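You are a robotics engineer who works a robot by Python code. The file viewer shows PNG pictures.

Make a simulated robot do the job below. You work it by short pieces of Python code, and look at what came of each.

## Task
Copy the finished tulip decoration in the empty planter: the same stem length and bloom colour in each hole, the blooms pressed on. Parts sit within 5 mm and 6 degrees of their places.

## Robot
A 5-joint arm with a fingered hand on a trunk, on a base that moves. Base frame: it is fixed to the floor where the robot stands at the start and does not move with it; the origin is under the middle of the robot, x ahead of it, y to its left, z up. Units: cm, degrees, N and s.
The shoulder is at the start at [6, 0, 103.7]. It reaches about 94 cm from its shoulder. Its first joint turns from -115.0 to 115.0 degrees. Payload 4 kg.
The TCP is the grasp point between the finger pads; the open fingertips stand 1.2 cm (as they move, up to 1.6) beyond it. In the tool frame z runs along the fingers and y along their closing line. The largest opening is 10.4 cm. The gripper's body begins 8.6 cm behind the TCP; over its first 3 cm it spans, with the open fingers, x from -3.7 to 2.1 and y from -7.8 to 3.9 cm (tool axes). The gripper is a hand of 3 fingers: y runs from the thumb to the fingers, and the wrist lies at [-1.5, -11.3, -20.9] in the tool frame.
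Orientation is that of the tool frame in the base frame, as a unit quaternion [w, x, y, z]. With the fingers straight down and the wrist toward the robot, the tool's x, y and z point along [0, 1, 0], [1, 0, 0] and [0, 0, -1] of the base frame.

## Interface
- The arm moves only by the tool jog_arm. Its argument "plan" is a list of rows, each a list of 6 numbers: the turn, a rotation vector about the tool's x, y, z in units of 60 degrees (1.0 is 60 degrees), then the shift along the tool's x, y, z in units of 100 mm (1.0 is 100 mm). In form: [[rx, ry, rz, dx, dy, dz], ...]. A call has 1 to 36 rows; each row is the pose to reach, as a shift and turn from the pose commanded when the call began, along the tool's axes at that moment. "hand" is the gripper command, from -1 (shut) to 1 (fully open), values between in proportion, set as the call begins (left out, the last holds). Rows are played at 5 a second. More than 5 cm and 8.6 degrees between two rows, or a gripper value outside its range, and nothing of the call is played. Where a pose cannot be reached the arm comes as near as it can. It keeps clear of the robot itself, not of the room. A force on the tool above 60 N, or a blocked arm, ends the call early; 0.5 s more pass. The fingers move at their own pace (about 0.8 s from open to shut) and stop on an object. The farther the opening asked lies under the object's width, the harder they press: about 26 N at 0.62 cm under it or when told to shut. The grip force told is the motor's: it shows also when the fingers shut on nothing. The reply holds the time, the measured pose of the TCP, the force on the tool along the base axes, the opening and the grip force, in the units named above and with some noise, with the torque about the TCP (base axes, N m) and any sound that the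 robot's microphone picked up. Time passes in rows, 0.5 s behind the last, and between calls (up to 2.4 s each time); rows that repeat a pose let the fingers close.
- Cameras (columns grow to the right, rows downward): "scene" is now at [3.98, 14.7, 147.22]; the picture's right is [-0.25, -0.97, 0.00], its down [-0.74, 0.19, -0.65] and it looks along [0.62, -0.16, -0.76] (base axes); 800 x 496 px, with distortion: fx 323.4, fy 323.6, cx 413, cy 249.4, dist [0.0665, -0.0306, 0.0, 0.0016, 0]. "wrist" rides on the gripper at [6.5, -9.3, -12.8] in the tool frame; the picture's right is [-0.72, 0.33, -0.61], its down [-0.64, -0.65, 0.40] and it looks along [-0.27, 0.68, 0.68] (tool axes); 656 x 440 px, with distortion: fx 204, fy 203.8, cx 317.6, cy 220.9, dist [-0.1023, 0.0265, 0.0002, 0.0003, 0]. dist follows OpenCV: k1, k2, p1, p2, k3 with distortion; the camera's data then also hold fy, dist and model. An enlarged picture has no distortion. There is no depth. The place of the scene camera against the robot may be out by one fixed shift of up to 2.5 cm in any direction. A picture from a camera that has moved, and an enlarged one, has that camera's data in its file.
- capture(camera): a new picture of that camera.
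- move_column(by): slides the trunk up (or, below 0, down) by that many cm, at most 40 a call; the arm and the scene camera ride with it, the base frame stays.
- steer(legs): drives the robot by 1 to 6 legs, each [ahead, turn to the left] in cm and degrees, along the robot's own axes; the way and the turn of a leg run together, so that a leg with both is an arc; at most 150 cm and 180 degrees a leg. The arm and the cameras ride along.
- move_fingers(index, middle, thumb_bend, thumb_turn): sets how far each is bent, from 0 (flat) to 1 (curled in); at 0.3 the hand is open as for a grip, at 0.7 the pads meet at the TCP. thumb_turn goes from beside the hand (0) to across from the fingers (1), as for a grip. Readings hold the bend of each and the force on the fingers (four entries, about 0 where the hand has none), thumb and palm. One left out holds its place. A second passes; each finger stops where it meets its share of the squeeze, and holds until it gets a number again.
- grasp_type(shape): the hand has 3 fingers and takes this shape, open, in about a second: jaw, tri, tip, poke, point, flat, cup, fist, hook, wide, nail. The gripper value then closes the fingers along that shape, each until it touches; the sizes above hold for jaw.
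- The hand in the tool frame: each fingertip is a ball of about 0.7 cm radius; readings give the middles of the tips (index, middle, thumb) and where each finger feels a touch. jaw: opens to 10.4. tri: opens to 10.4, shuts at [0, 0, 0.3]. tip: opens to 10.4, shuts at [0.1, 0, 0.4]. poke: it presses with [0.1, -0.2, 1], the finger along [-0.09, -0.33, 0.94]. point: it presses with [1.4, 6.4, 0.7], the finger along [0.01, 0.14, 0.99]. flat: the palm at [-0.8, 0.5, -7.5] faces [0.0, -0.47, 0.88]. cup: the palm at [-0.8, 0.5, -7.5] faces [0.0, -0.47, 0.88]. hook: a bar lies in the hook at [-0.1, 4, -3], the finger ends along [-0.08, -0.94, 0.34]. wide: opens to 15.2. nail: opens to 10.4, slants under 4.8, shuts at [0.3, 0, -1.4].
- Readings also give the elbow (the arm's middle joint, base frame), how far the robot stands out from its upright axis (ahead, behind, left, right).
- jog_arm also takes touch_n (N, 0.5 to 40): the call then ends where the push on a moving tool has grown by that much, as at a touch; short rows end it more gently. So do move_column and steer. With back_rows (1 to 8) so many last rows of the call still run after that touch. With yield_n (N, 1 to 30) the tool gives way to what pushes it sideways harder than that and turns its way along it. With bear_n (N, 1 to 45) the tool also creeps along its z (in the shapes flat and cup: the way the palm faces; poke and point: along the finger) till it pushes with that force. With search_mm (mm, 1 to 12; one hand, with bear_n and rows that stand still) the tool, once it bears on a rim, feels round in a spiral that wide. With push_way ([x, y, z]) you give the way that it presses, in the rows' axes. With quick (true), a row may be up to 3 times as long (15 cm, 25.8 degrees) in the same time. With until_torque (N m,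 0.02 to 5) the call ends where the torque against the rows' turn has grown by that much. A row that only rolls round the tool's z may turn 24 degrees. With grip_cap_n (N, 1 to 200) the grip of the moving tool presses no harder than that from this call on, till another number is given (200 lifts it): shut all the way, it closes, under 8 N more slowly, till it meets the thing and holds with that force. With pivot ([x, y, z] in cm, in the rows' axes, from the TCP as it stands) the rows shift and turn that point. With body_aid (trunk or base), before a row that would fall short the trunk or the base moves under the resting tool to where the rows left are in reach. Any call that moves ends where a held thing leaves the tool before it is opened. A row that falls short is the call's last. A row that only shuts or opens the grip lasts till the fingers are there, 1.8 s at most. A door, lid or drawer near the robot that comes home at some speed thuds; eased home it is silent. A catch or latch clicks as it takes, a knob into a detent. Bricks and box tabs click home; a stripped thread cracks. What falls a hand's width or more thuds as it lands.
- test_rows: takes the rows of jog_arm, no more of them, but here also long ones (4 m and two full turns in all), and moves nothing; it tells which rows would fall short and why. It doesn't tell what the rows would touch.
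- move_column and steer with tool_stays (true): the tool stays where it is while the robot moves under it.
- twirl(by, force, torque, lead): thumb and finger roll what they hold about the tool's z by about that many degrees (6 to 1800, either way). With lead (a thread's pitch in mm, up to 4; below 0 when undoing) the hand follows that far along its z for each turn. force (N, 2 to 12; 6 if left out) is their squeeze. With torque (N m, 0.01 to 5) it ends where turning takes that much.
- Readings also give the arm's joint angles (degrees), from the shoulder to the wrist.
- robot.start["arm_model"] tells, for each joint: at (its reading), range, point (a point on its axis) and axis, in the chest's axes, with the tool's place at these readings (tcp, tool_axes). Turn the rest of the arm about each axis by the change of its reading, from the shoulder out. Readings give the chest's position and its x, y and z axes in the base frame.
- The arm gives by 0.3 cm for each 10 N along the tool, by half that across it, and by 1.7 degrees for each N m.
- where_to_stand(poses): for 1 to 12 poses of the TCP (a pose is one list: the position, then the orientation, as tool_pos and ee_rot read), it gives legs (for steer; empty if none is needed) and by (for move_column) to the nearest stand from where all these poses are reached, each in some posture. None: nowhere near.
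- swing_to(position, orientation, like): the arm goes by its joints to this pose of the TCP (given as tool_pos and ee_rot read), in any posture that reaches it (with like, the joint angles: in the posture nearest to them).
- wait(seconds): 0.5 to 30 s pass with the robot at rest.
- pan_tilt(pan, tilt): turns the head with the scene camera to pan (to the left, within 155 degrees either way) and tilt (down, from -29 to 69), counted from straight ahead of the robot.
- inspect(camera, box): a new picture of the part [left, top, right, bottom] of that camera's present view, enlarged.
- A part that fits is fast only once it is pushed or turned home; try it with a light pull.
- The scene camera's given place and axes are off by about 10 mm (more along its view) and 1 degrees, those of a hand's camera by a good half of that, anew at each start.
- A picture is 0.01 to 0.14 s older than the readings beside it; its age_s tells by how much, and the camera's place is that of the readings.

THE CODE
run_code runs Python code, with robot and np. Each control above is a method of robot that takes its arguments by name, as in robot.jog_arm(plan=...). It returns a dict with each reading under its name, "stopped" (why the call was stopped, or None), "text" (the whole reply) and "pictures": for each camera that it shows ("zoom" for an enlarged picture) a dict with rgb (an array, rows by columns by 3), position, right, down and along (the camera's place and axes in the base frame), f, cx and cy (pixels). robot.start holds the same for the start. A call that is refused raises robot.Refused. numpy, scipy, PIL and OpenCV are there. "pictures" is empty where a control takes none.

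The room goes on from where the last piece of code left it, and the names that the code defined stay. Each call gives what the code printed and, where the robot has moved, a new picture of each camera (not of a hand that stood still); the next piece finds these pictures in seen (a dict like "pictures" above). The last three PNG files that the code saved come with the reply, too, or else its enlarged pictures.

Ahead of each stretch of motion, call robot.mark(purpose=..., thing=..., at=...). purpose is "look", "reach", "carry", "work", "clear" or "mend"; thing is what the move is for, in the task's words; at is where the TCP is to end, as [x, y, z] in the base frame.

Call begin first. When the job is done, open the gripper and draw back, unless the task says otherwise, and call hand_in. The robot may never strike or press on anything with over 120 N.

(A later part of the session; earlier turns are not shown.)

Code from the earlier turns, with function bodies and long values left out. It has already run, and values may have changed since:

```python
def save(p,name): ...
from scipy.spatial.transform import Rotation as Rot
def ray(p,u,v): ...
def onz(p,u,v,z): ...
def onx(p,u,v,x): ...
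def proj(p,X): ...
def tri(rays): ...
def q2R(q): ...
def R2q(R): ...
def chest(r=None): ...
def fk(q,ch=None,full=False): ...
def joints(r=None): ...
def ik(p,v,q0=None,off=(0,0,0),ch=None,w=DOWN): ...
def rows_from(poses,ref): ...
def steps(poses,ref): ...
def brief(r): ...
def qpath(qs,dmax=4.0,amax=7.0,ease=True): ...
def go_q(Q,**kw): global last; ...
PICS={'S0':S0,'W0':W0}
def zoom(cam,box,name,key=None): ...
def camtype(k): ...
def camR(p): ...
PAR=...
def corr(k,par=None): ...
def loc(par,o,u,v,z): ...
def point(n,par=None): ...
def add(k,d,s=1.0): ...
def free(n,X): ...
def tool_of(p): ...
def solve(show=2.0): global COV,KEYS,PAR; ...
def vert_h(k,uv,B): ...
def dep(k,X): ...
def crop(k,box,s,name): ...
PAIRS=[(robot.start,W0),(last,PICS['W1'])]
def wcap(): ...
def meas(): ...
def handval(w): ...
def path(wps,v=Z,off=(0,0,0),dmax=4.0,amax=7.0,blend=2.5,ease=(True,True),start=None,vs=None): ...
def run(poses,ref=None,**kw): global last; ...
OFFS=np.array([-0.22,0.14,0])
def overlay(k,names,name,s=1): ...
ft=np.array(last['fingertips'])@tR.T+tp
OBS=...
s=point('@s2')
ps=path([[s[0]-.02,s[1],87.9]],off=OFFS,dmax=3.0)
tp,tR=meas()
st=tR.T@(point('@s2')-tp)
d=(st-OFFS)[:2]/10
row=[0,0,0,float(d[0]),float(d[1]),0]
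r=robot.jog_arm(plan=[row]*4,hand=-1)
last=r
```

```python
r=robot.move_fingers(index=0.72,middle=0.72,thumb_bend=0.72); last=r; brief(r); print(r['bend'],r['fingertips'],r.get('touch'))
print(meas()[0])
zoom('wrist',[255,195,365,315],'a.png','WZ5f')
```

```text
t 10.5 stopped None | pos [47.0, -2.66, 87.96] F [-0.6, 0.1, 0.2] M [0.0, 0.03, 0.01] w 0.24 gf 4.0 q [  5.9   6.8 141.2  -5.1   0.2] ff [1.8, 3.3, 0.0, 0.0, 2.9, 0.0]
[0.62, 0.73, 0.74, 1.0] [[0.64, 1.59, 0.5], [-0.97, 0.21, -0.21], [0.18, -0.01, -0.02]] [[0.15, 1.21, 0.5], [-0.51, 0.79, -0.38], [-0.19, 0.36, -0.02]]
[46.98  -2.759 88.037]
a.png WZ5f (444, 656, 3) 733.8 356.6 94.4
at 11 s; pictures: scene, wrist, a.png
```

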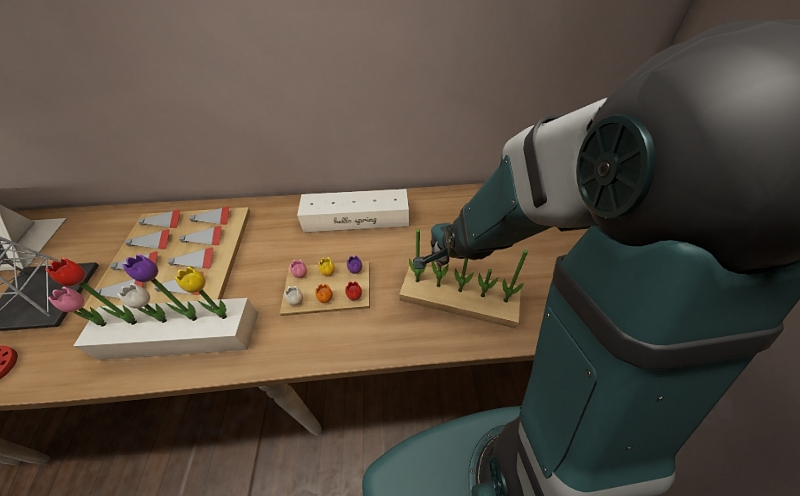

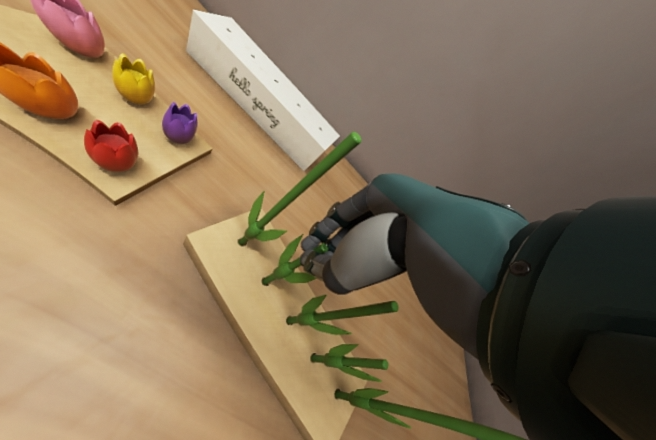

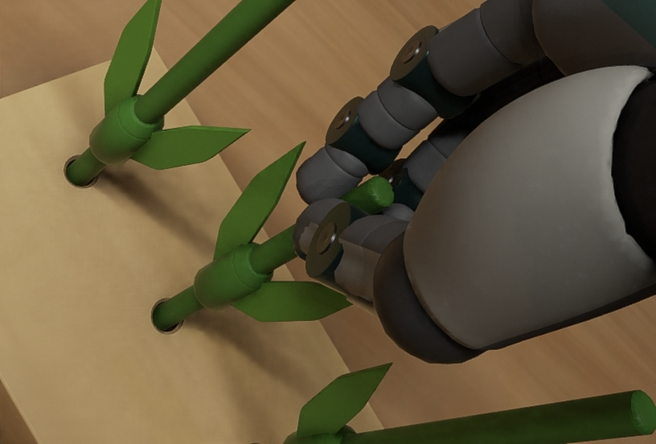

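```python
robot.mark(purpose='mend',thing='short stem (grip anew with a fingertip pinch)',at=[47.0,-2.8,88.0])
r=robot.grasp_type(shape='tip'); last=r; brief(r); print(r['bend'],r['fingertips'],r.get('touch'))
print(meas()[0]); PAIRS.append((r,wcap()))
zoom('wrist',[215,185,395,345],'a.png','WZ6f')
zoom('scene',[395,222,528,330],'b.png','Z6')
overlay('WZ6f',['@s1','@s2','@s3','H.h1','H.h2','H.h3','H.blt'],'a.png',2)
overlay('Z6',['@s1','@s2','@s3','@s4','@s5','H.h1','H.h2','H.h3','H.h4','H.h5','H.flt','H.frt'],'b.png',2)
```

```text
t 11.4 stopped None | pos [46.97, -2.75, 88.03] F [0.4, 0.1, -0.8] M [-0.02, 0.0, 0.01] w 9.24 gf 0.1 q [  5.9   6.7 141.2  -5.1   0.2] ff [0.0, 0.1, 0.0, 0.0, 0.1, 0.0]
[0.31, 0.91, 0.34, 0.98] [[-0.07, 5.74, 0.39], [-0.84, -0.54, -4.37], [0.01, -5.61, 0.28]] None
[46.937 -2.742 88.099]
a.png WZ6f (444, 656, 3) 535.9 364.2 97.1
b.png Z6 (499, 800, 3) 1500.1 177.7 126.9
WZ6f @s2 [362.9 201.1]
WZ6f @s3 [569.2 337.9]
WZ6f H.h1 [157.6 159. ]
WZ6f H.h2 [222.  264.8]
WZ6f H.h3 [287.1 371.9]
WZ6f H.blt [209.1  65.3]
Z6 @s1 [201.1  42.6]
Z6 @s2 [308.2 178.4]
Z6 @s3 [431.1 146.9]
Z6 @s4 [534.9 224.3]
Z6 @s5 [697.  136.5]
Z6 H.h1 [197.  275.4]
Z6 H.h2 [296.2 296.7]
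Z6 H.h3 [397.7 318.5]
Z6 H.h4 [501.5 340.8]
Z6 H.h5 [607.7 363.6]
Z6 H.flt [114.9 339.4]
Z6 H.frt [665.4 462.7]
at 12 s; pictures: scene, wrist, a.png, b.png
```

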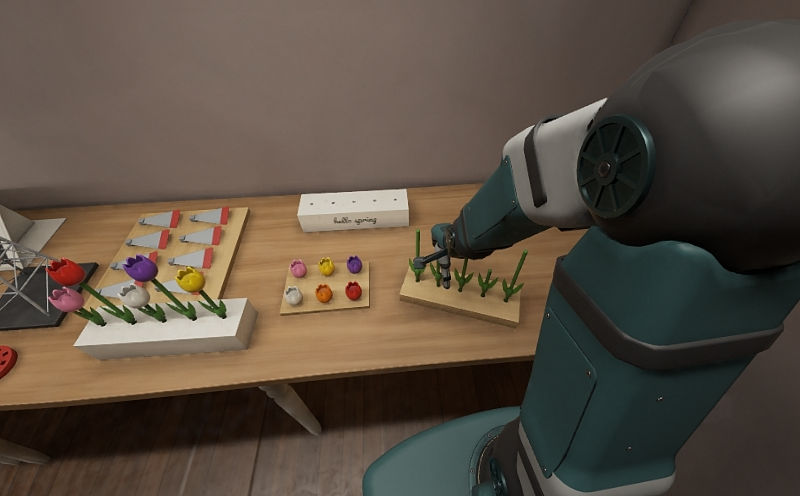

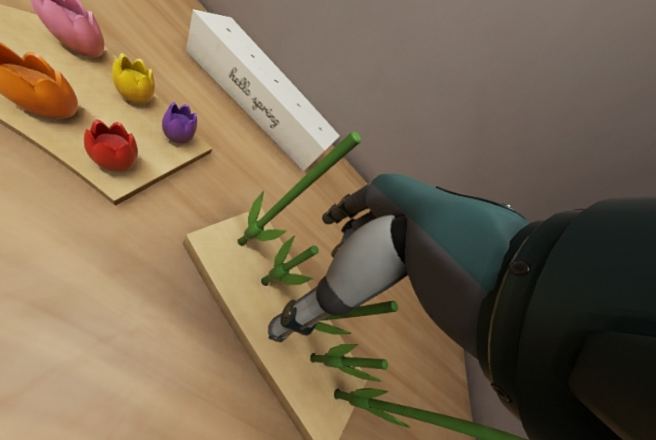

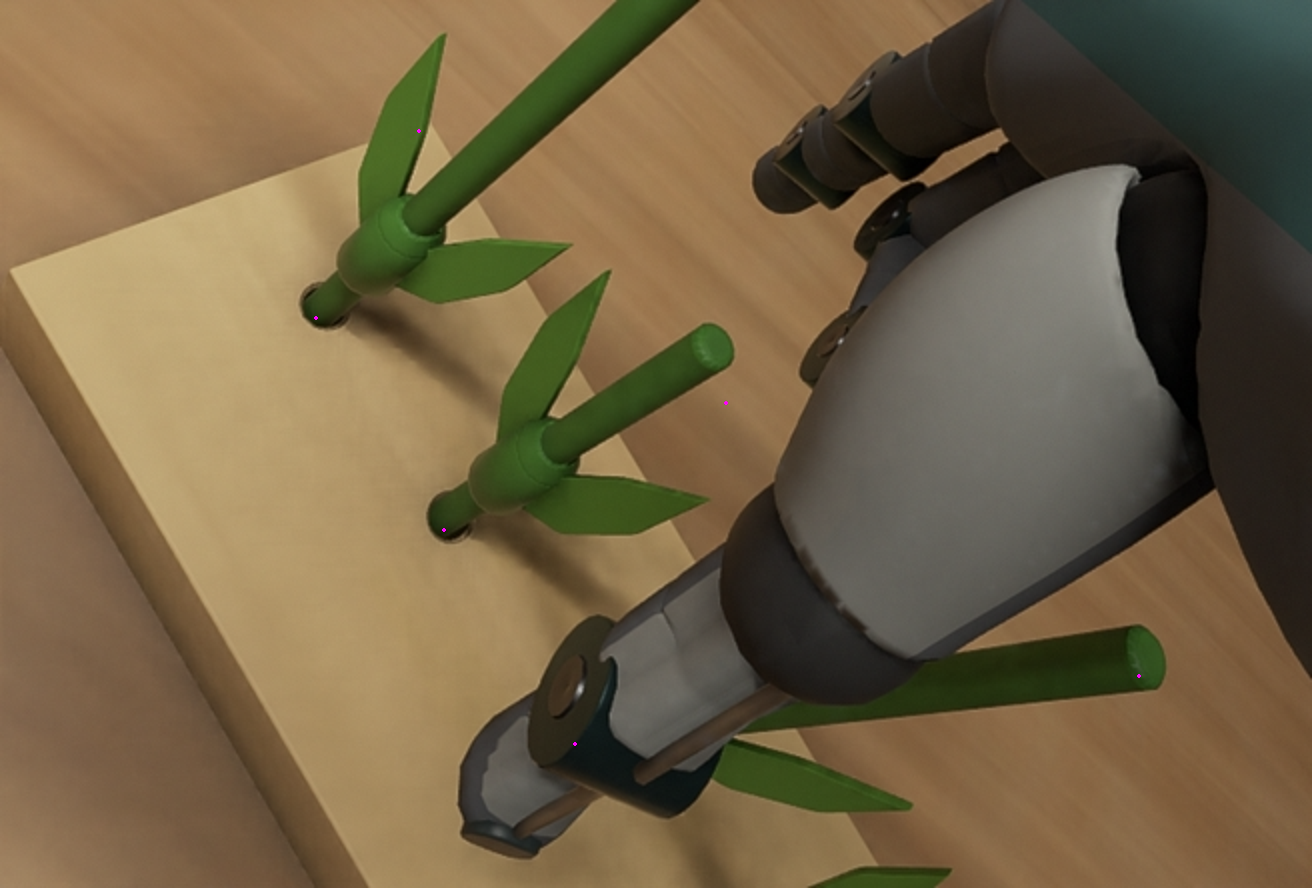

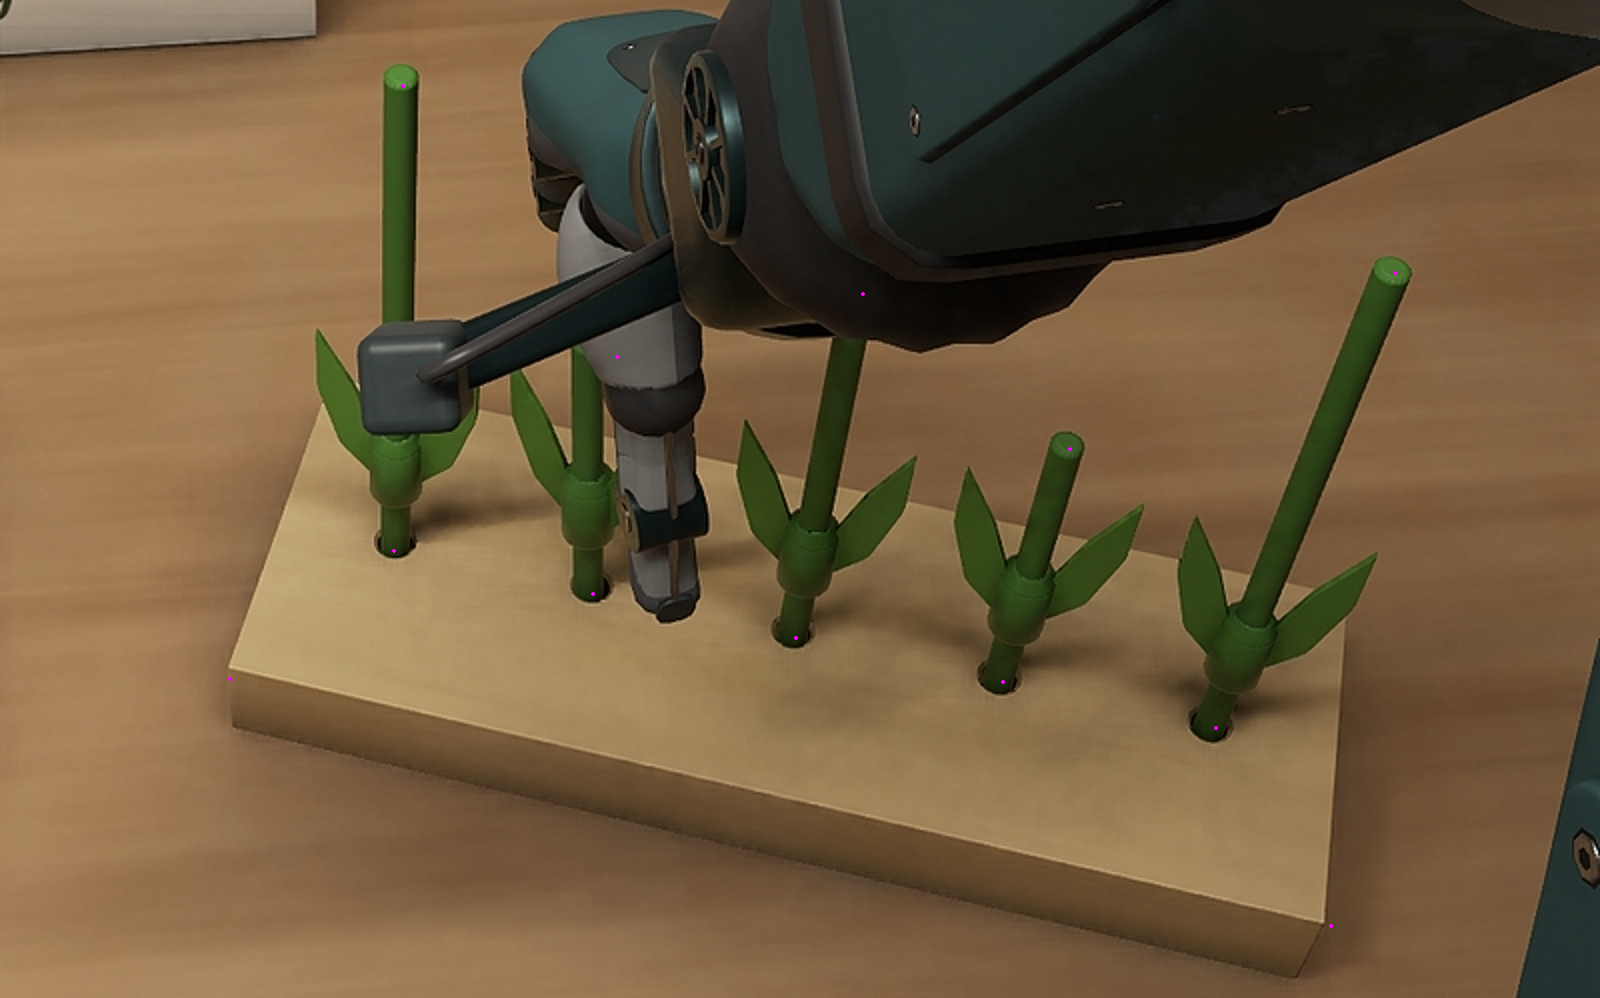

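```python
c=corr('WZ6f'); zH=PAR['zt']+PAR['HH']
top=onz(c,356,173.5,88.73); hole=onz(c,224.5,258,zH); print('top',top,'hole',hole,'h1',onz(c,162,153,zH))
cs=corr('Z6')
print(proj(cs,[top,hole])*2)
for i,uv in enumerate([(395,542),(591,586),(792,631),(999,677),(1211,724)]): print(onz(cs,uv[0]/2-.25,uv[1]/2-.25,zH),point('H.h%d'%(i+1)))
tp,tR=meas(); print('top in tool',tR.T@(top-tp),'hole in tool',tR.T@(hole-tp))
a=onz(c,304.5,135,87.1);b=onz(c,354.5,249.5,87.1);print(a,b,(a+b)/2,np.degrees(np.arctan2(*(a-b)[1::-1]))-90)
```

```text
top [47.684 -2.413 88.73 ] hole [47.157 -2.891 78.736] h1 [49.877  1.805 78.736]
[[586.113 338.651]
 [587.911 584.094]]
[49.814  1.733 78.736] [49.524  1.827 78.736]
[47.097 -2.945 78.736] [46.843 -2.917 78.736]
[44.378 -7.632 78.736] [44.161 -7.66  78.736]
[ 41.653 -12.351  78.736] [ 41.479 -12.404  78.736]
[ 38.931 -17.072  78.736] [ 38.797 -17.147  78.736]
top in tool [ 0.406  0.709 -0.63 ] hole in tool [-0.133  0.221  9.363]
[48.977 -0.908 87.1  ] [46.28  -4.139 87.1  ] [47.629 -2.523 87.1  ] -39.85508267621184
at 12 s; pictures: none, as the robot has not moved
```

```python
robot.mark(purpose='reach',thing='short stem',at=[47.2,-2.55,87.3])
tgt=np.array([0.22,0.25,0.8])/10
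rows=[[0,0,0,*(tgt*f)] for f in (.5,1,1,1,1,1,1,1)]
r=robot.jog_arm(plan=[list(map(float,x)) for x in rows],hand=-1,grip_cap_n=12); last=r; brief(r); print(r['bend'],r['fingertips'],r.get('touch'))
print(meas()[0]); PAIRS.append((r,wcap()))
zoom('wrist',[235,205,365,315],'a.png','WZ7f')
zoom('scene',[395,222,528,330],'b.png','Z7')
```

```text
t 13.6 stopped None | pos [47.26, -2.54, 87.18] F [0.2, 0.8, 0.5] M [-0.04, 0.02, 0.03] w 4.4 gf 0.1 q [  5.7   8.5 141.   -6.5   0.4] ff [0.0, 0.1, 0.1, 0.0, 0.1, 0.0]
[0.54, 0.93, 0.52, 1.0] [[0.02, 2.78, 0.38], [-0.93, -0.41, -4.64], [0.03, -3.04, 0.28]] None
[47.298 -2.653 87.177]
a.png WZ7f (444, 656, 3) 793.9 400.3 62.8
b.png Z7 (499, 800, 3) 1500.1 177.7 126.9
at 15 s; pictures: scene, wrist, a.png, b.png
```

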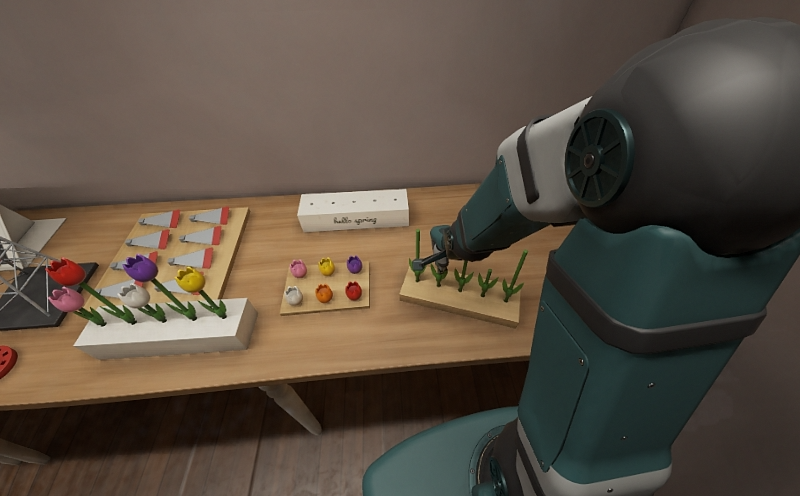

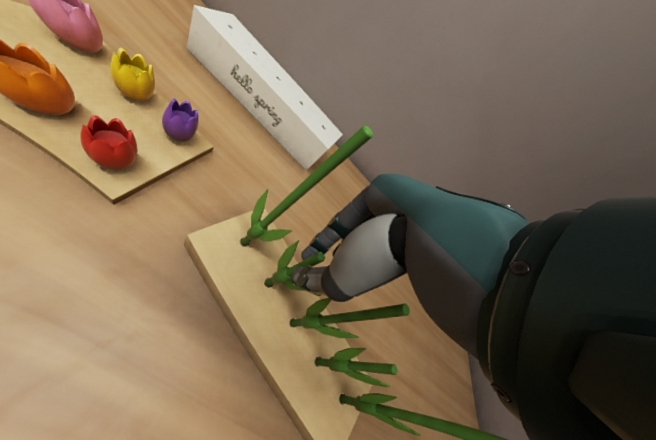

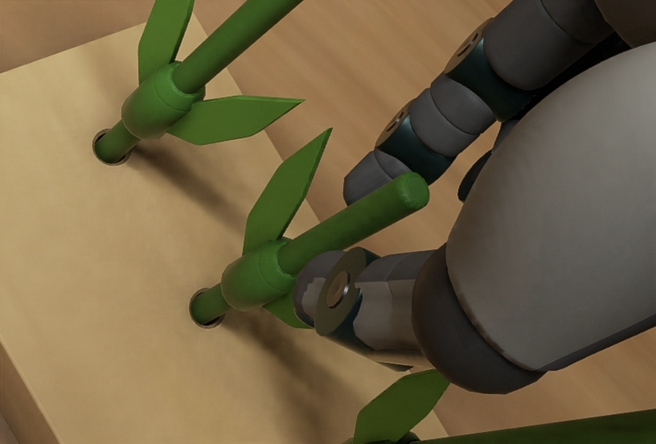

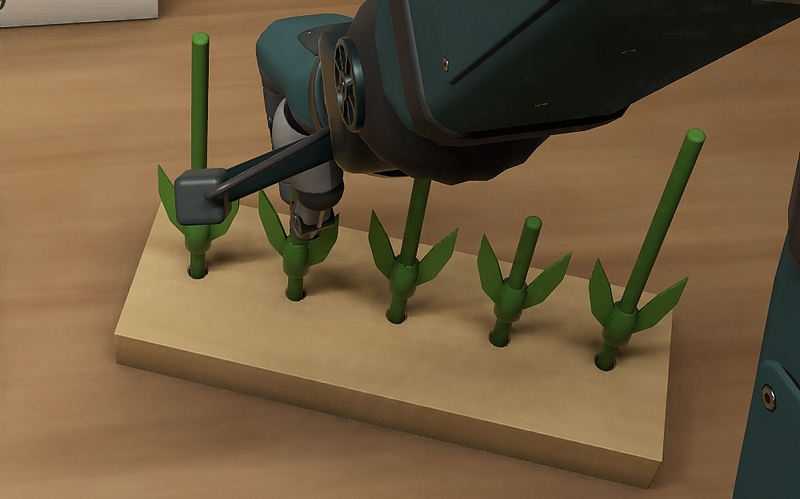

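```python
r=robot.wait(seconds=1.0); last=r; brief(r); print(r['bend'],r['fingertips'],r.get('touch'),r.get('mean force'))
print(meas()[0]); PAIRS.append((r,wcap()))
zoom('wrist',[235,205,365,315],'a.png','WZ8f')
zoom('scene',[395,222,528,330],'b.png','Z8')
```

```text
t 15.9 stopped None | pos [47.26, -2.53, 87.17] F [0.1, 0.2, -0.2] M [0.04, -0.02, -0.03] w 0.14 gf 5.2 q [  5.7   8.5 141.   -6.6   0.4] ff [10.5, 0.0, 0.0, 0.0, 10.1, 0.2]
[0.7, 0.98, 0.66, 1.0] [[0.52, 0.24, 0.36], [-0.9, -0.38, -5.47], [-0.35, -1.23, 0.2]] [[0.28, -0.01, 0.41], None, [-0.14, -0.73, 0.17]] [-0.23, -0.04, 0.04]
[47.302 -2.641 87.168]
a.png WZ8f (444, 656, 3) 793.9 400.3 62.8
b.png Z8 (499, 800, 3) 1500.1 177.7 126.9
at 16 s; pictures: scene, wrist, a.png, b.png
```

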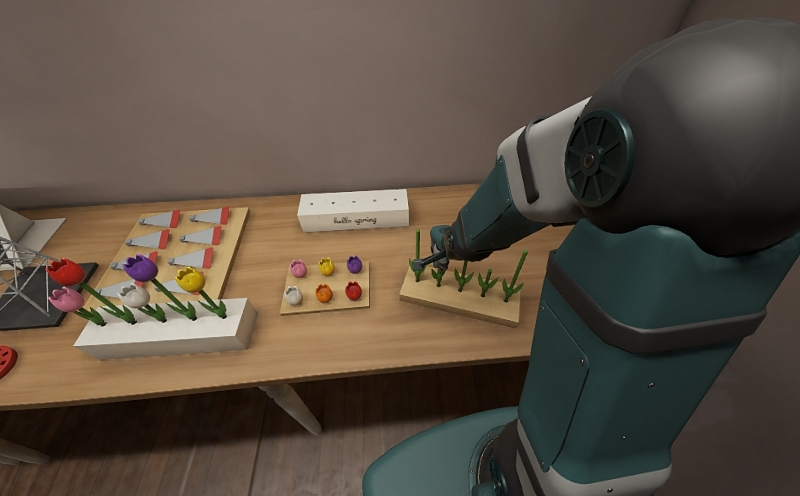

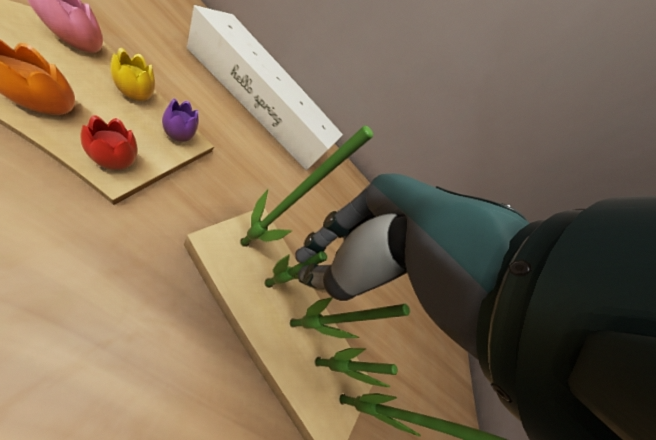

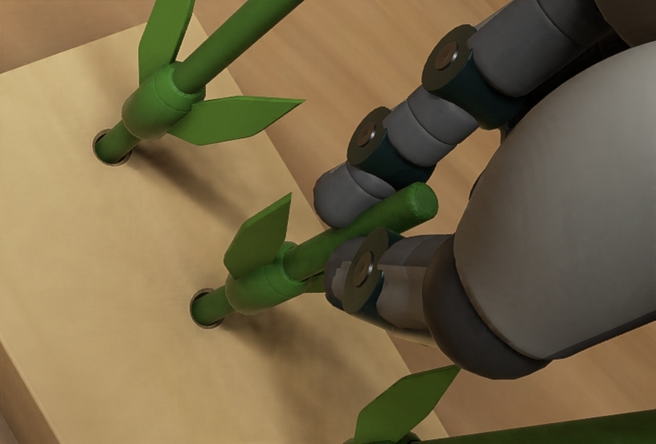

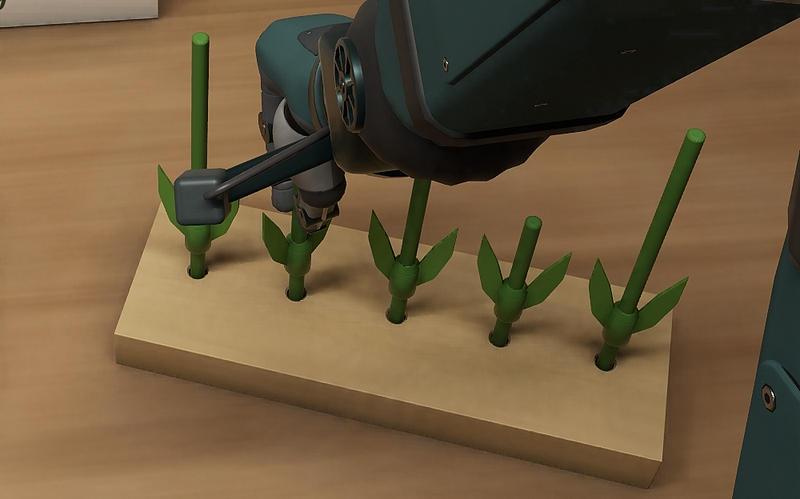

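```python
r=robot.jog_arm(plan=[[0,0,0,0,0,0]]*3,grip_cap_n=7); last=r; brief(r); print(r['bend'],r['fingertips'],r.get('touch'),r.get('mean force'))
print(meas()[0]); PAIRS.append((r,wcap()))
zoom('wrist',[235,205,365,315],'a.png','WZ9f')
zoom('scene',[395,222,528,330],'b.png','Z9')
```

```text
t 16.8 stopped None | pos [47.26, -2.54, 87.19] F [-0.3, 0.0, 0.2] M [0.0, 0.01, 0.01] w 0.0 gf 4.2 q [  5.7   8.5 141.   -6.5   0.4] ff [0.0, 0.1, 0.1, 0.0, 0.1, 0.0]
[0.7, 0.99, 0.68, 1.0] [[0.26, 0.07, 0.28], [-0.89, -0.25, -5.61], [0.09, -1.08, 0.26]] None [-0.12, -0.11, 0.04]
[47.299 -2.653 87.187]
a.png WZ9f (444, 656, 3) 793.9 400.3 62.8
b.png Z9 (499, 800, 3) 1500.1 177.7 126.9
at 17 s; pictures: scene, wrist, a.png, b.png
```

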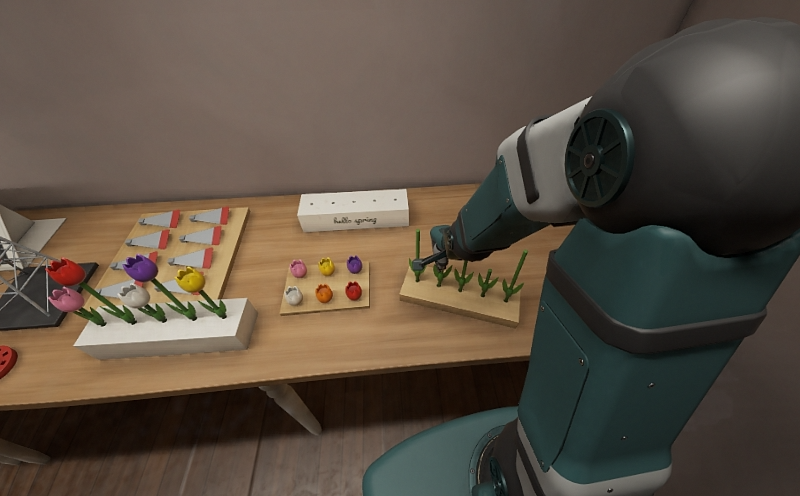

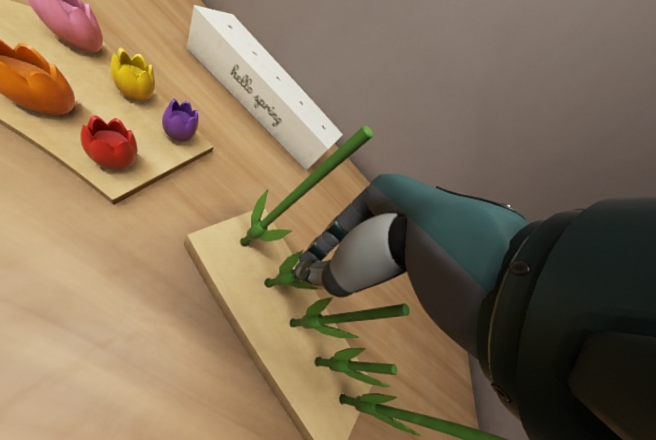

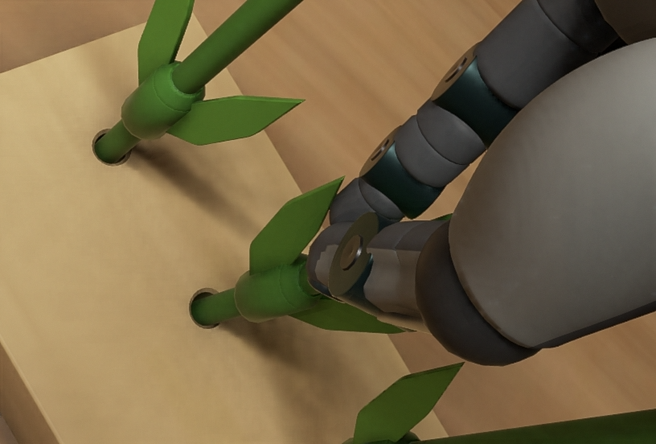

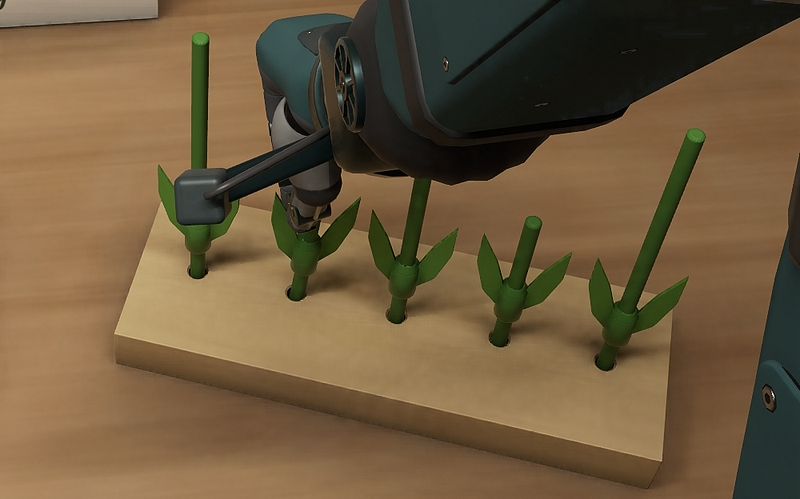

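```python
robot.mark(purpose='mend',thing='short stem (pinch anew, lightly)',at=[47.1,-3.4,87.2])
r=robot.jog_arm(plan=[[0,0,0,-.03,-.01,0]]+[[0,0,0,-.07,-.02,0]]*3,hand=handval(2.6),grip_cap_n=5); last=r; brief(r); print(r['bend'],r['fingertips'],r.get('touch'),r.get('mean force'))
print(meas()[0]); PAIRS.append((r,wcap()))
zoom('wrist',[235,205,365,315],'a.png','WZ10f')
zoom('scene',[395,222,528,330],'b.png','Z10')
```

```text
t 17.9 stopped None | pos [47.02, -3.1, 87.13] F [-0.2, -0.5, -0.5] M [0.01, 0.01, 0.0] w 2.64 gf 0.1 q [  6.4   8.2 141.3  -6.5  -0.5] ff [0.1, 0.1, 0.0, 0.0, 0.0, 0.0]
[0.59, 0.93, 0.6, 1.0] [[0.0, 2.1, 0.36], [-0.87, -0.42, -4.66], [-0.05, -2.0, 0.28]] None [0.16, -0.41, 0.16]
[47.031 -3.248 87.145]
a.png WZ10f (444, 656, 3) 793.9 400.3 62.8
b.png Z10 (499, 800, 3) 1500.1 177.7 126.9
at 18 s; pictures: scene, wrist, a.png, b.png
```

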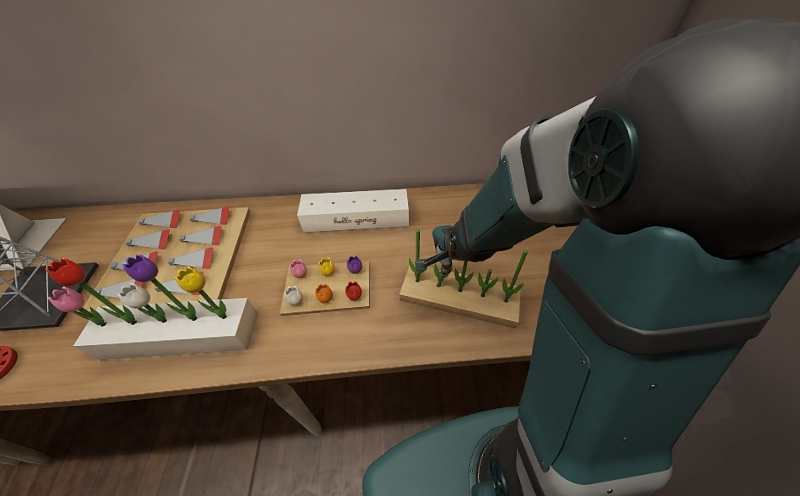

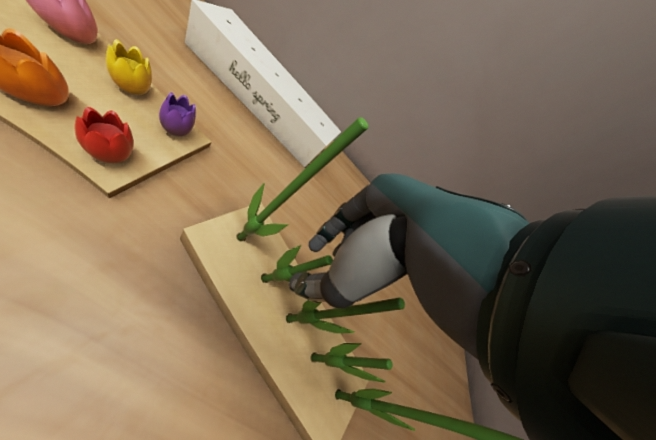

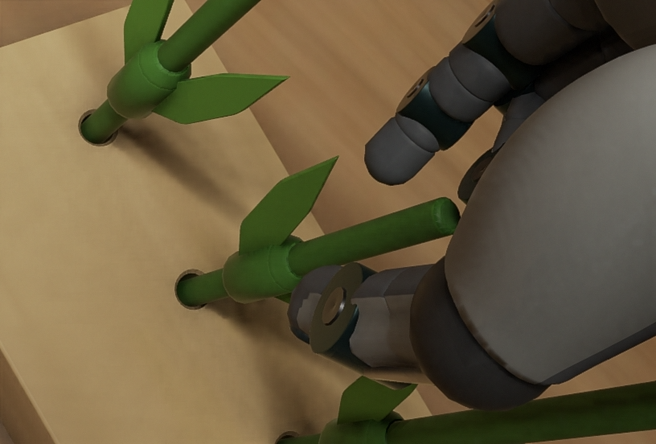

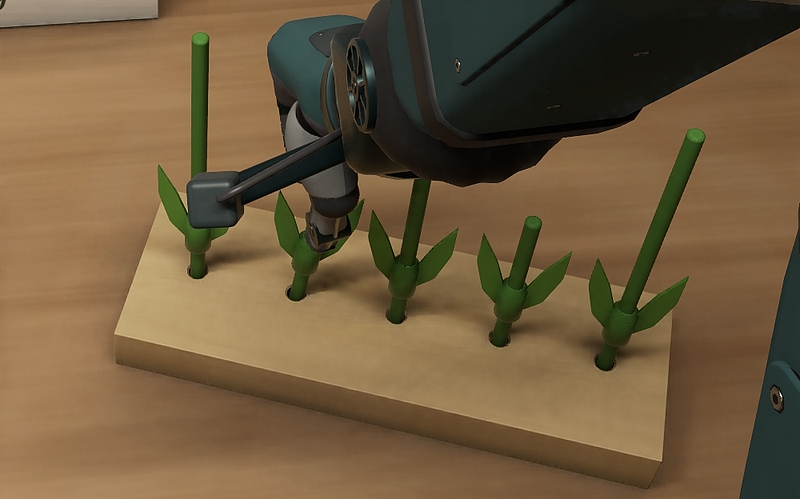

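```python
c=corr('WZ10f')
top=onz(c,446,216,88.70); hole=onz(c,194.5,289,zH); print('top',top,'hole',hole)
tp,tR=meas(); print('top in tool',tR.T@(top-tp),'hole in tool',tR.T@(hole-tp))
cs=corr('Z10'); a=onz(cs,279,190,87.1);b=onz(cs,364,199,87.1);print(a,b,(a+b)/2,np.degrees(np.arctan2(*(a-b)[1::-1]))-90, tR.T@((a+b)/2-tp))
print(tri([ray(cs,279,190),ray(c,338,156)]))
print('index',proj(c,np.array(last['fingertips'][0])@tR.T+tp))
g=hole+(top-hole)*(86.8-zH)/(88.7-zH); print('at pinch height',tR.T@(g-tp))
```

```text
top [47.109 -3.991 88.7  ] hole [47.192 -3.025 78.736]
top in tool [-0.741  0.156 -1.549] hole in tool [0.296 0.128 8.408]
[47.835 -1.839 87.1  ] [46.229 -5.7   87.1  ] [47.032 -3.77  87.1  ] -22.583938792067087 [-0.518  0.056  0.049]
(array([47.58 , -1.732, 87.526]), [0.04524586447275001, 0.045245864472726216])
index [[395.139 155.079]]
at pinch height [-0.543  0.151  0.349]
at 18 s; pictures: none, as the robot has not moved
```

```python
robot.mark(purpose='reach',thing='short stem',at=[47.1,-3.85,87.15])
r=robot.jog_arm(plan=[[0,0,0,-.04,.015,0]]+[[0,0,0,-.063,.025,0]]*10,hand=-1,grip_cap_n=5); last=r; brief(r); print(r['bend'],r['fingertips'],r.get('touch'),r.get('mean force'))
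print(meas()[0]); PAIRS.append((r,wcap()))
zoom('wrist',[235,205,365,315],'a.png','WZ11f')
def fing(r): print('t',r['clock'],'w',r['grip_width'],'gf',r['grip_force'],'ff',r['finger forces'],r['bend'],r['fingertips'],r.get('touch'))
for i in range(2):
    r=robot.wait(seconds=0.7); last=r; fing(r)
zoom('wrist',[235,205,365,315],'b.png','WZ12f')
```

```text
t 20.7 stopped None | pos [47.2, -3.68, 87.23] F [-0.3, 0.4, -0.1] M [0.04, -0.03, -0.02] w 0.0 gf 5.0 q [  7.1   8.5 140.8  -6.3  -1.4] ff [0.0, 0.0, 0.0, 0.0, 0.1, 0.1]
[0.7, 0.97, 0.7, 1.0] [[0.22, 0.28, 0.49], [-0.79, -0.38, -5.33], [0.07, -0.61, 0.26]] None [0.04, 0.03, 0.08]
[47.299 -3.793 87.192]
a.png WZ11f (444, 656, 3) 793.9 400.3 62.8
t 21.4 w 0.0 gf 5.1 ff [0.0, 0.0, 0.0, 0.1, 0.0, 0.0] [0.7, 0.99, 0.7, 1.0] [[0.22, 0.28, 0.49], [-0.82, -0.27, -5.68], [0.07, -0.61, 0.26]] None
t 22.1 w 0.0 gf 5.5 ff [0.0, 0.1, 0.0, 0.0, 0.0, 0.0] [0.7, 0.99, 0.7, 1.0] [[0.22, 0.28, 0.49], [-0.82, -0.27, -5.68], [0.07, -0.61, 0.26]] None
b.png WZ12f (444, 656, 3) 793.9 400.3 62.8
at 22 s; pictures: scene, wrist, a.png, b.png
```

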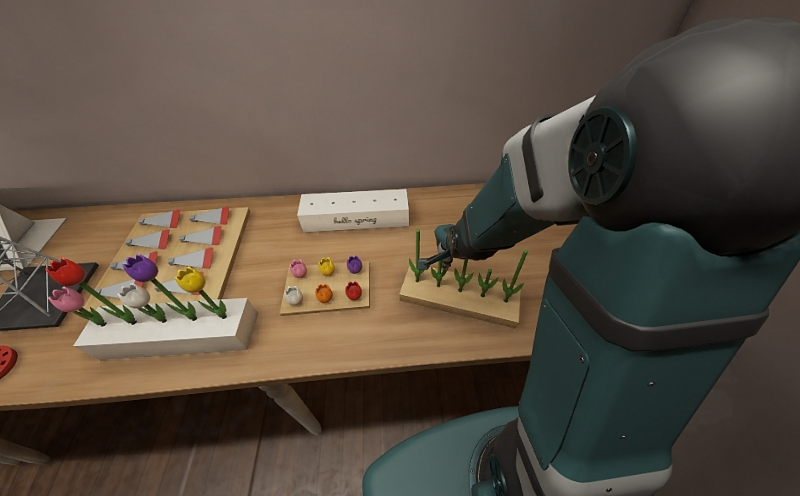

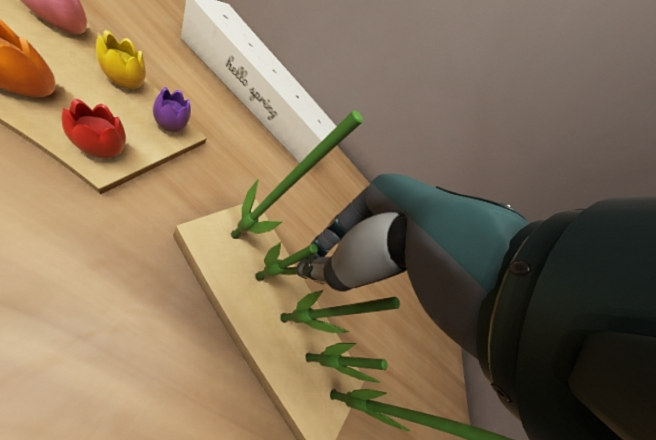

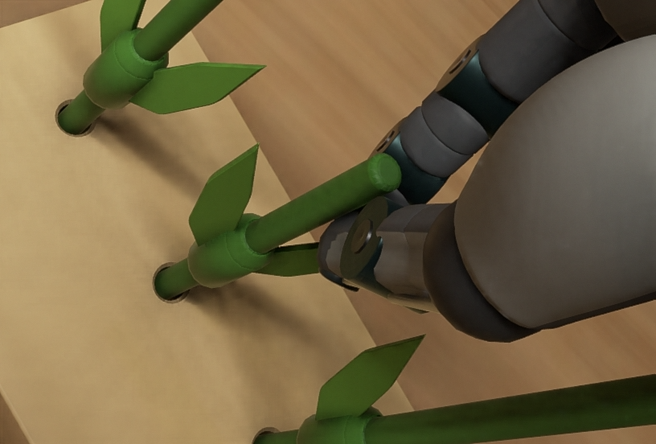

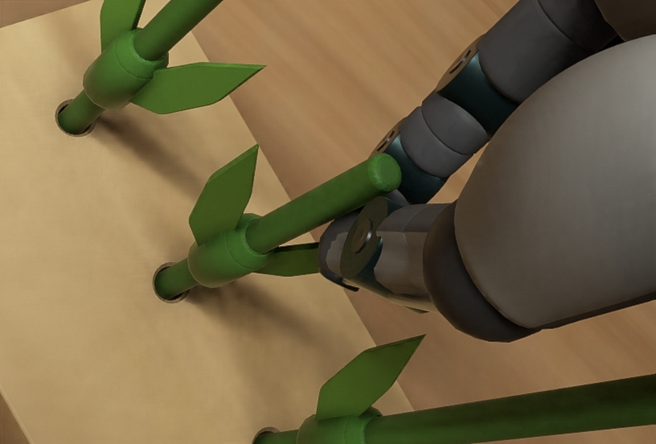

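```python
robot.mark(purpose='mend',thing='short stem (take it in the groove of two fingers)',at=[47.1,-2.7,87.5])
r=robot.grasp_type(shape='jaw'); last=r; brief(r); fing(r)
print(meas()[0]); PAIRS.append((r,wcap()))
zoom('wrist',[235,205,365,315],'a.png','WZ13f')
zoom('scene',[395,222,528,330],'b.png','Z13')
```

```text
t 23.0 stopped None | pos [47.2, -3.68, 87.22] F [-0.7, -0.5, 0.3] M [0.03, -0.01, -0.02] w 9.2 gf 0.1 q [  7.1   8.5 140.8  -6.3  -1.4] ff [0.1, 0.0, 0.1, 0.0, 0.0, 0.1]
t 23.0 w 9.2 gf 0.1 ff [0.1, 0.0, 0.1, 0.0, 0.0, 0.1] [0.34, 0.38, 0.33, 0.98] [[0.58, 5.23, 0.41], [-0.93, 4.81, 0.43], [0.03, -5.71, 0.28]] None
[47.298 -3.794 87.192]
a.png WZ13f (444, 656, 3) 793.9 400.3 62.8
b.png Z13 (499, 800, 3) 1500.1 177.7 126.9
at 24 s; pictures: scene, wrist, a.png, b.png
```

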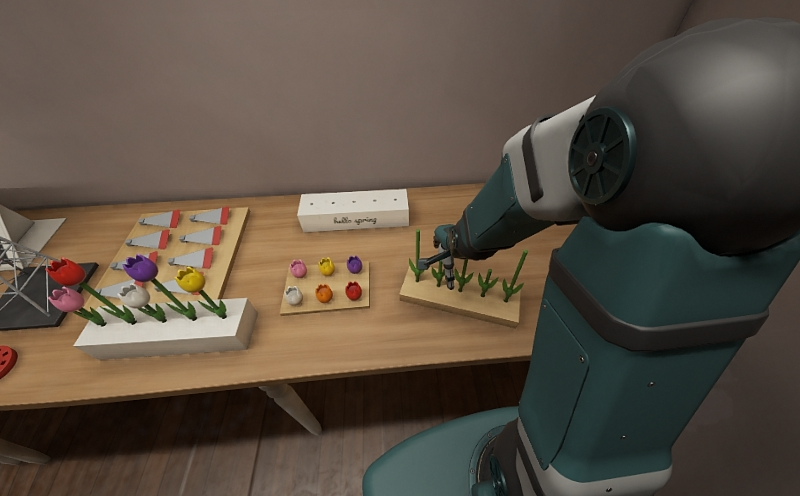

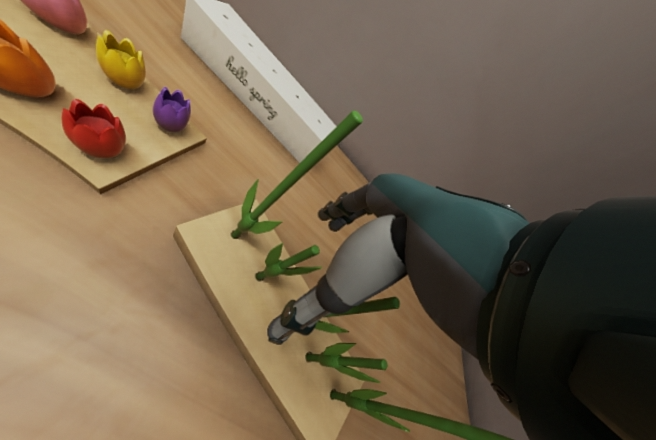

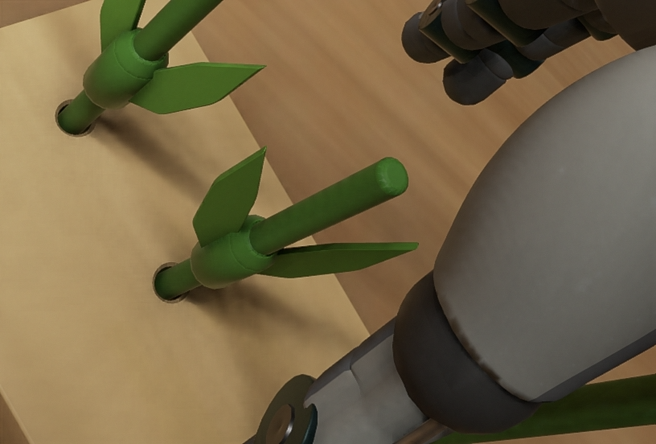

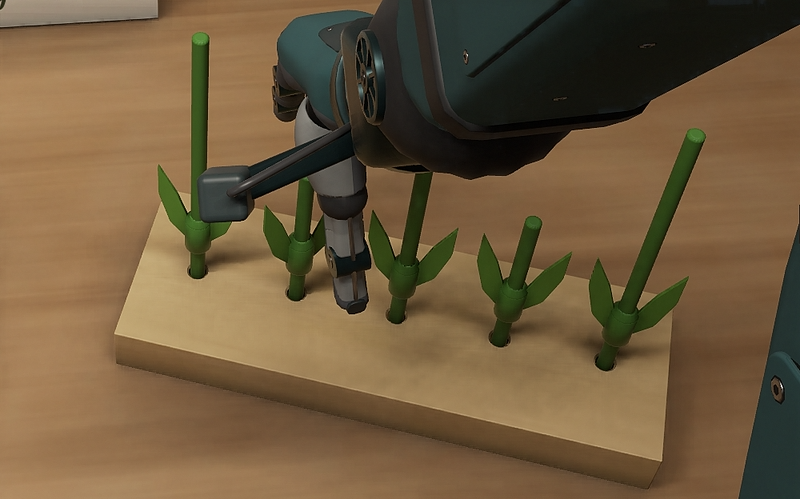

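```python
c=corr('WZ13f')
top=onz(c,392,175,88.73); hole=onz(c,172,282,zH); print('top',top,'hole',hole)
a=onz(c,265,147,87.1);b=onz(c,418,246,87.1);print(a,b,(a+b)/2,np.degrees(np.arctan2(*(a-b)[1::-1]))-90)
OFFS=np.array([-0.27,0.25,0])
g=hole+(top-hole)*.7; print(g)
robot.mark(purpose='reach',thing='short stem',at=[float(g[0]),float(g[1]),87.6])
ps=path([[g[0],g[1],87.6]],off=OFFS); ps=ps+[ps[-1]]*2
r=run(ps,hand=handval(2.0),grip_cap_n=200); fing(r)
tp,tR=meas(); print('stem in tool',tR.T@(top-tp))
r=robot.move_fingers(index=0.69,middle=0.69,thumb_bend=0.69); last=r; fing(r)
zoom('wrist',[235,205,365,315],'a.png','WZ14f')
r=robot.wait(seconds=0.6); last=r; fing(r)
zoom('wrist',[235,205,365,315],'b.png','WZ15f')
```

```text
top [47.449 -3.011 88.73 ] hole [47.31  -2.962 78.736]
[47.371 -0.892 87.1  ] [47.473 -5.15  87.1  ] [47.422 -3.021 87.1  ] 1.3672871427014712
[47.408 -2.997 85.732]
t 24.9 stopped None | pos [47.04, -2.56, 87.56] F [-0.3, 0.0, -0.2] M [-0.01, -0.02, 0.02] w 3.43 gf 0.1 q [  5.7   7.6 141.4  -6.    0.4] ff [0.0, 0.1, 0.0, 0.0, 0.0, 0.0]
  meas [47.    -2.741 87.534] miss [-0.186 -0.038 -0.066] rot miss [ 0.16  -0.099 -0.205]
t 24.9 w 3.43 gf 0.1 ff [0.0, 0.1, 0.0, 0.0, 0.0, 0.0] [0.58, 0.57, 0.51, 1.0] [[0.57, 2.16, 0.34], [-1.14, 2.28, 0.43], [0.08, -2.43, 0.21]] None
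stem in tool [-0.219  0.476 -1.196]
t 26.3 w 0.34 gf 0.1 ff [0.1, 0.1, 0.0, 0.0, 0.1, 0.0] [0.68, 0.69, 0.69, 1.0] [[0.63, 0.81, 0.44], [-1.07, 0.96, 0.38], [0.09, -1.08, 0.28]] None
a.png WZ14f (444, 656, 3) 793.9 400.3 62.8
t 26.9 w 0.34 gf 0.4 ff [0.0, 0.1, 0.0, 0.0, 0.1, 0.0] [0.68, 0.69, 0.69, 1.0] [[0.63, 0.81, 0.44], [-1.07, 0.96, 0.38], [0.09, -1.08, 0.28]] None
b.png WZ15f (444, 656, 3) 793.9 400.3 62.8
at 27 s; pictures: scene, wrist, a.png, b.png
```

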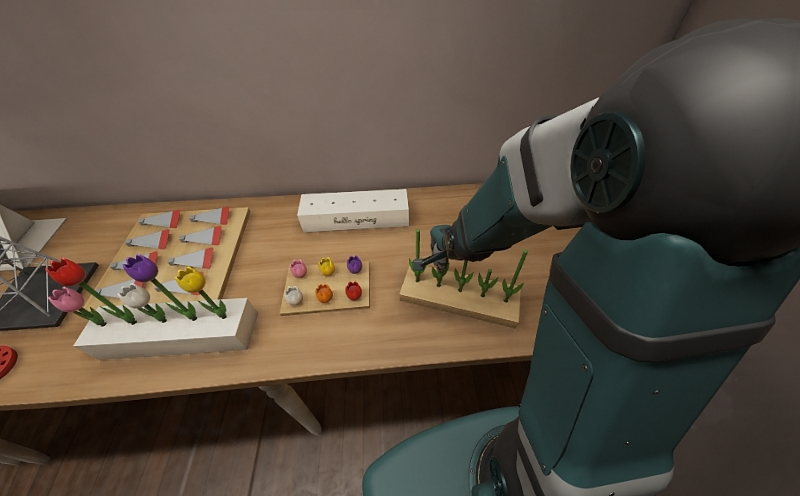

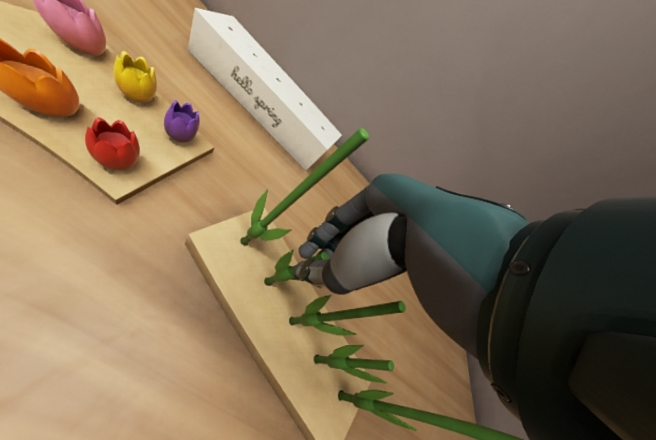

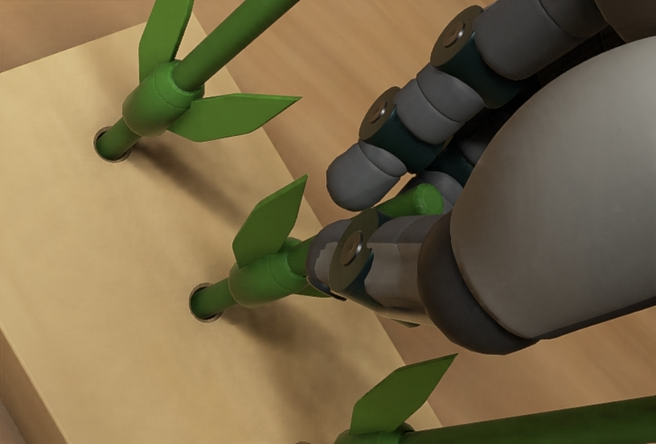

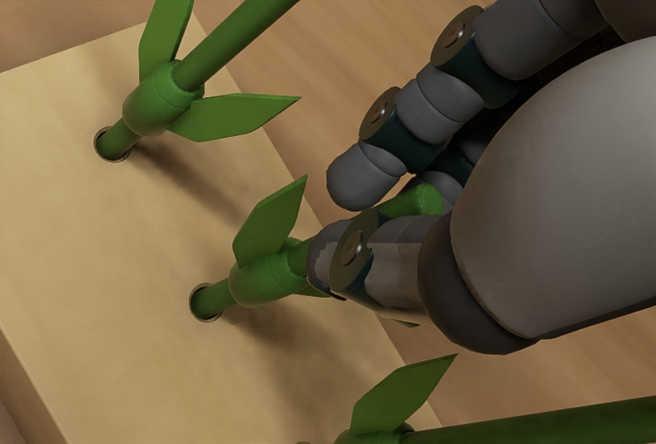

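```python
r=robot.move_fingers(index=0.703,middle=0.71,thumb_bend=0.71); last=r; fing(r)
zoom('wrist',[235,205,365,315],'a.png','WZ14f')
r=robot.wait(seconds=0.6); last=r; fing(r)
zoom('wrist',[235,205,365,315],'b.png','WZ15f')
```

```text
t 28.1 w 0.0 gf 7.7 ff [4.0, 6.4, 0.0, 0.0, 4.7, 0.0] [0.69, 0.72, 0.7, 1.0] [[0.71, 0.7, 0.38], [-1.05, 0.2, 0.2], [0.1, -0.43, 0.22]] [[0.12, 0.69, 0.41], [-0.51, 0.54, 0.06], [-0.12, 0.07, 0.22]]
a.png WZ14f (444, 656, 3) 793.9 400.3 62.8
t 28.7 w 0.03 gf 1.7 ff [0.5, 1.8, 0.1, 0.0, 0.1, 0.1] [0.71, 0.66, 0.69, 1.0] [[0.35, 0.53, 0.31], [-1.38, 1.27, 0.38], [-0.28, -0.92, 0.16]] [[-0.17, 0.58, 0.31], [-1.37, 1.19, 0.5], None]
b.png WZ15f (444, 656, 3) 793.9 400.3 62.8
at 29 s; pictures: scene, wrist, a.png, b.png
```

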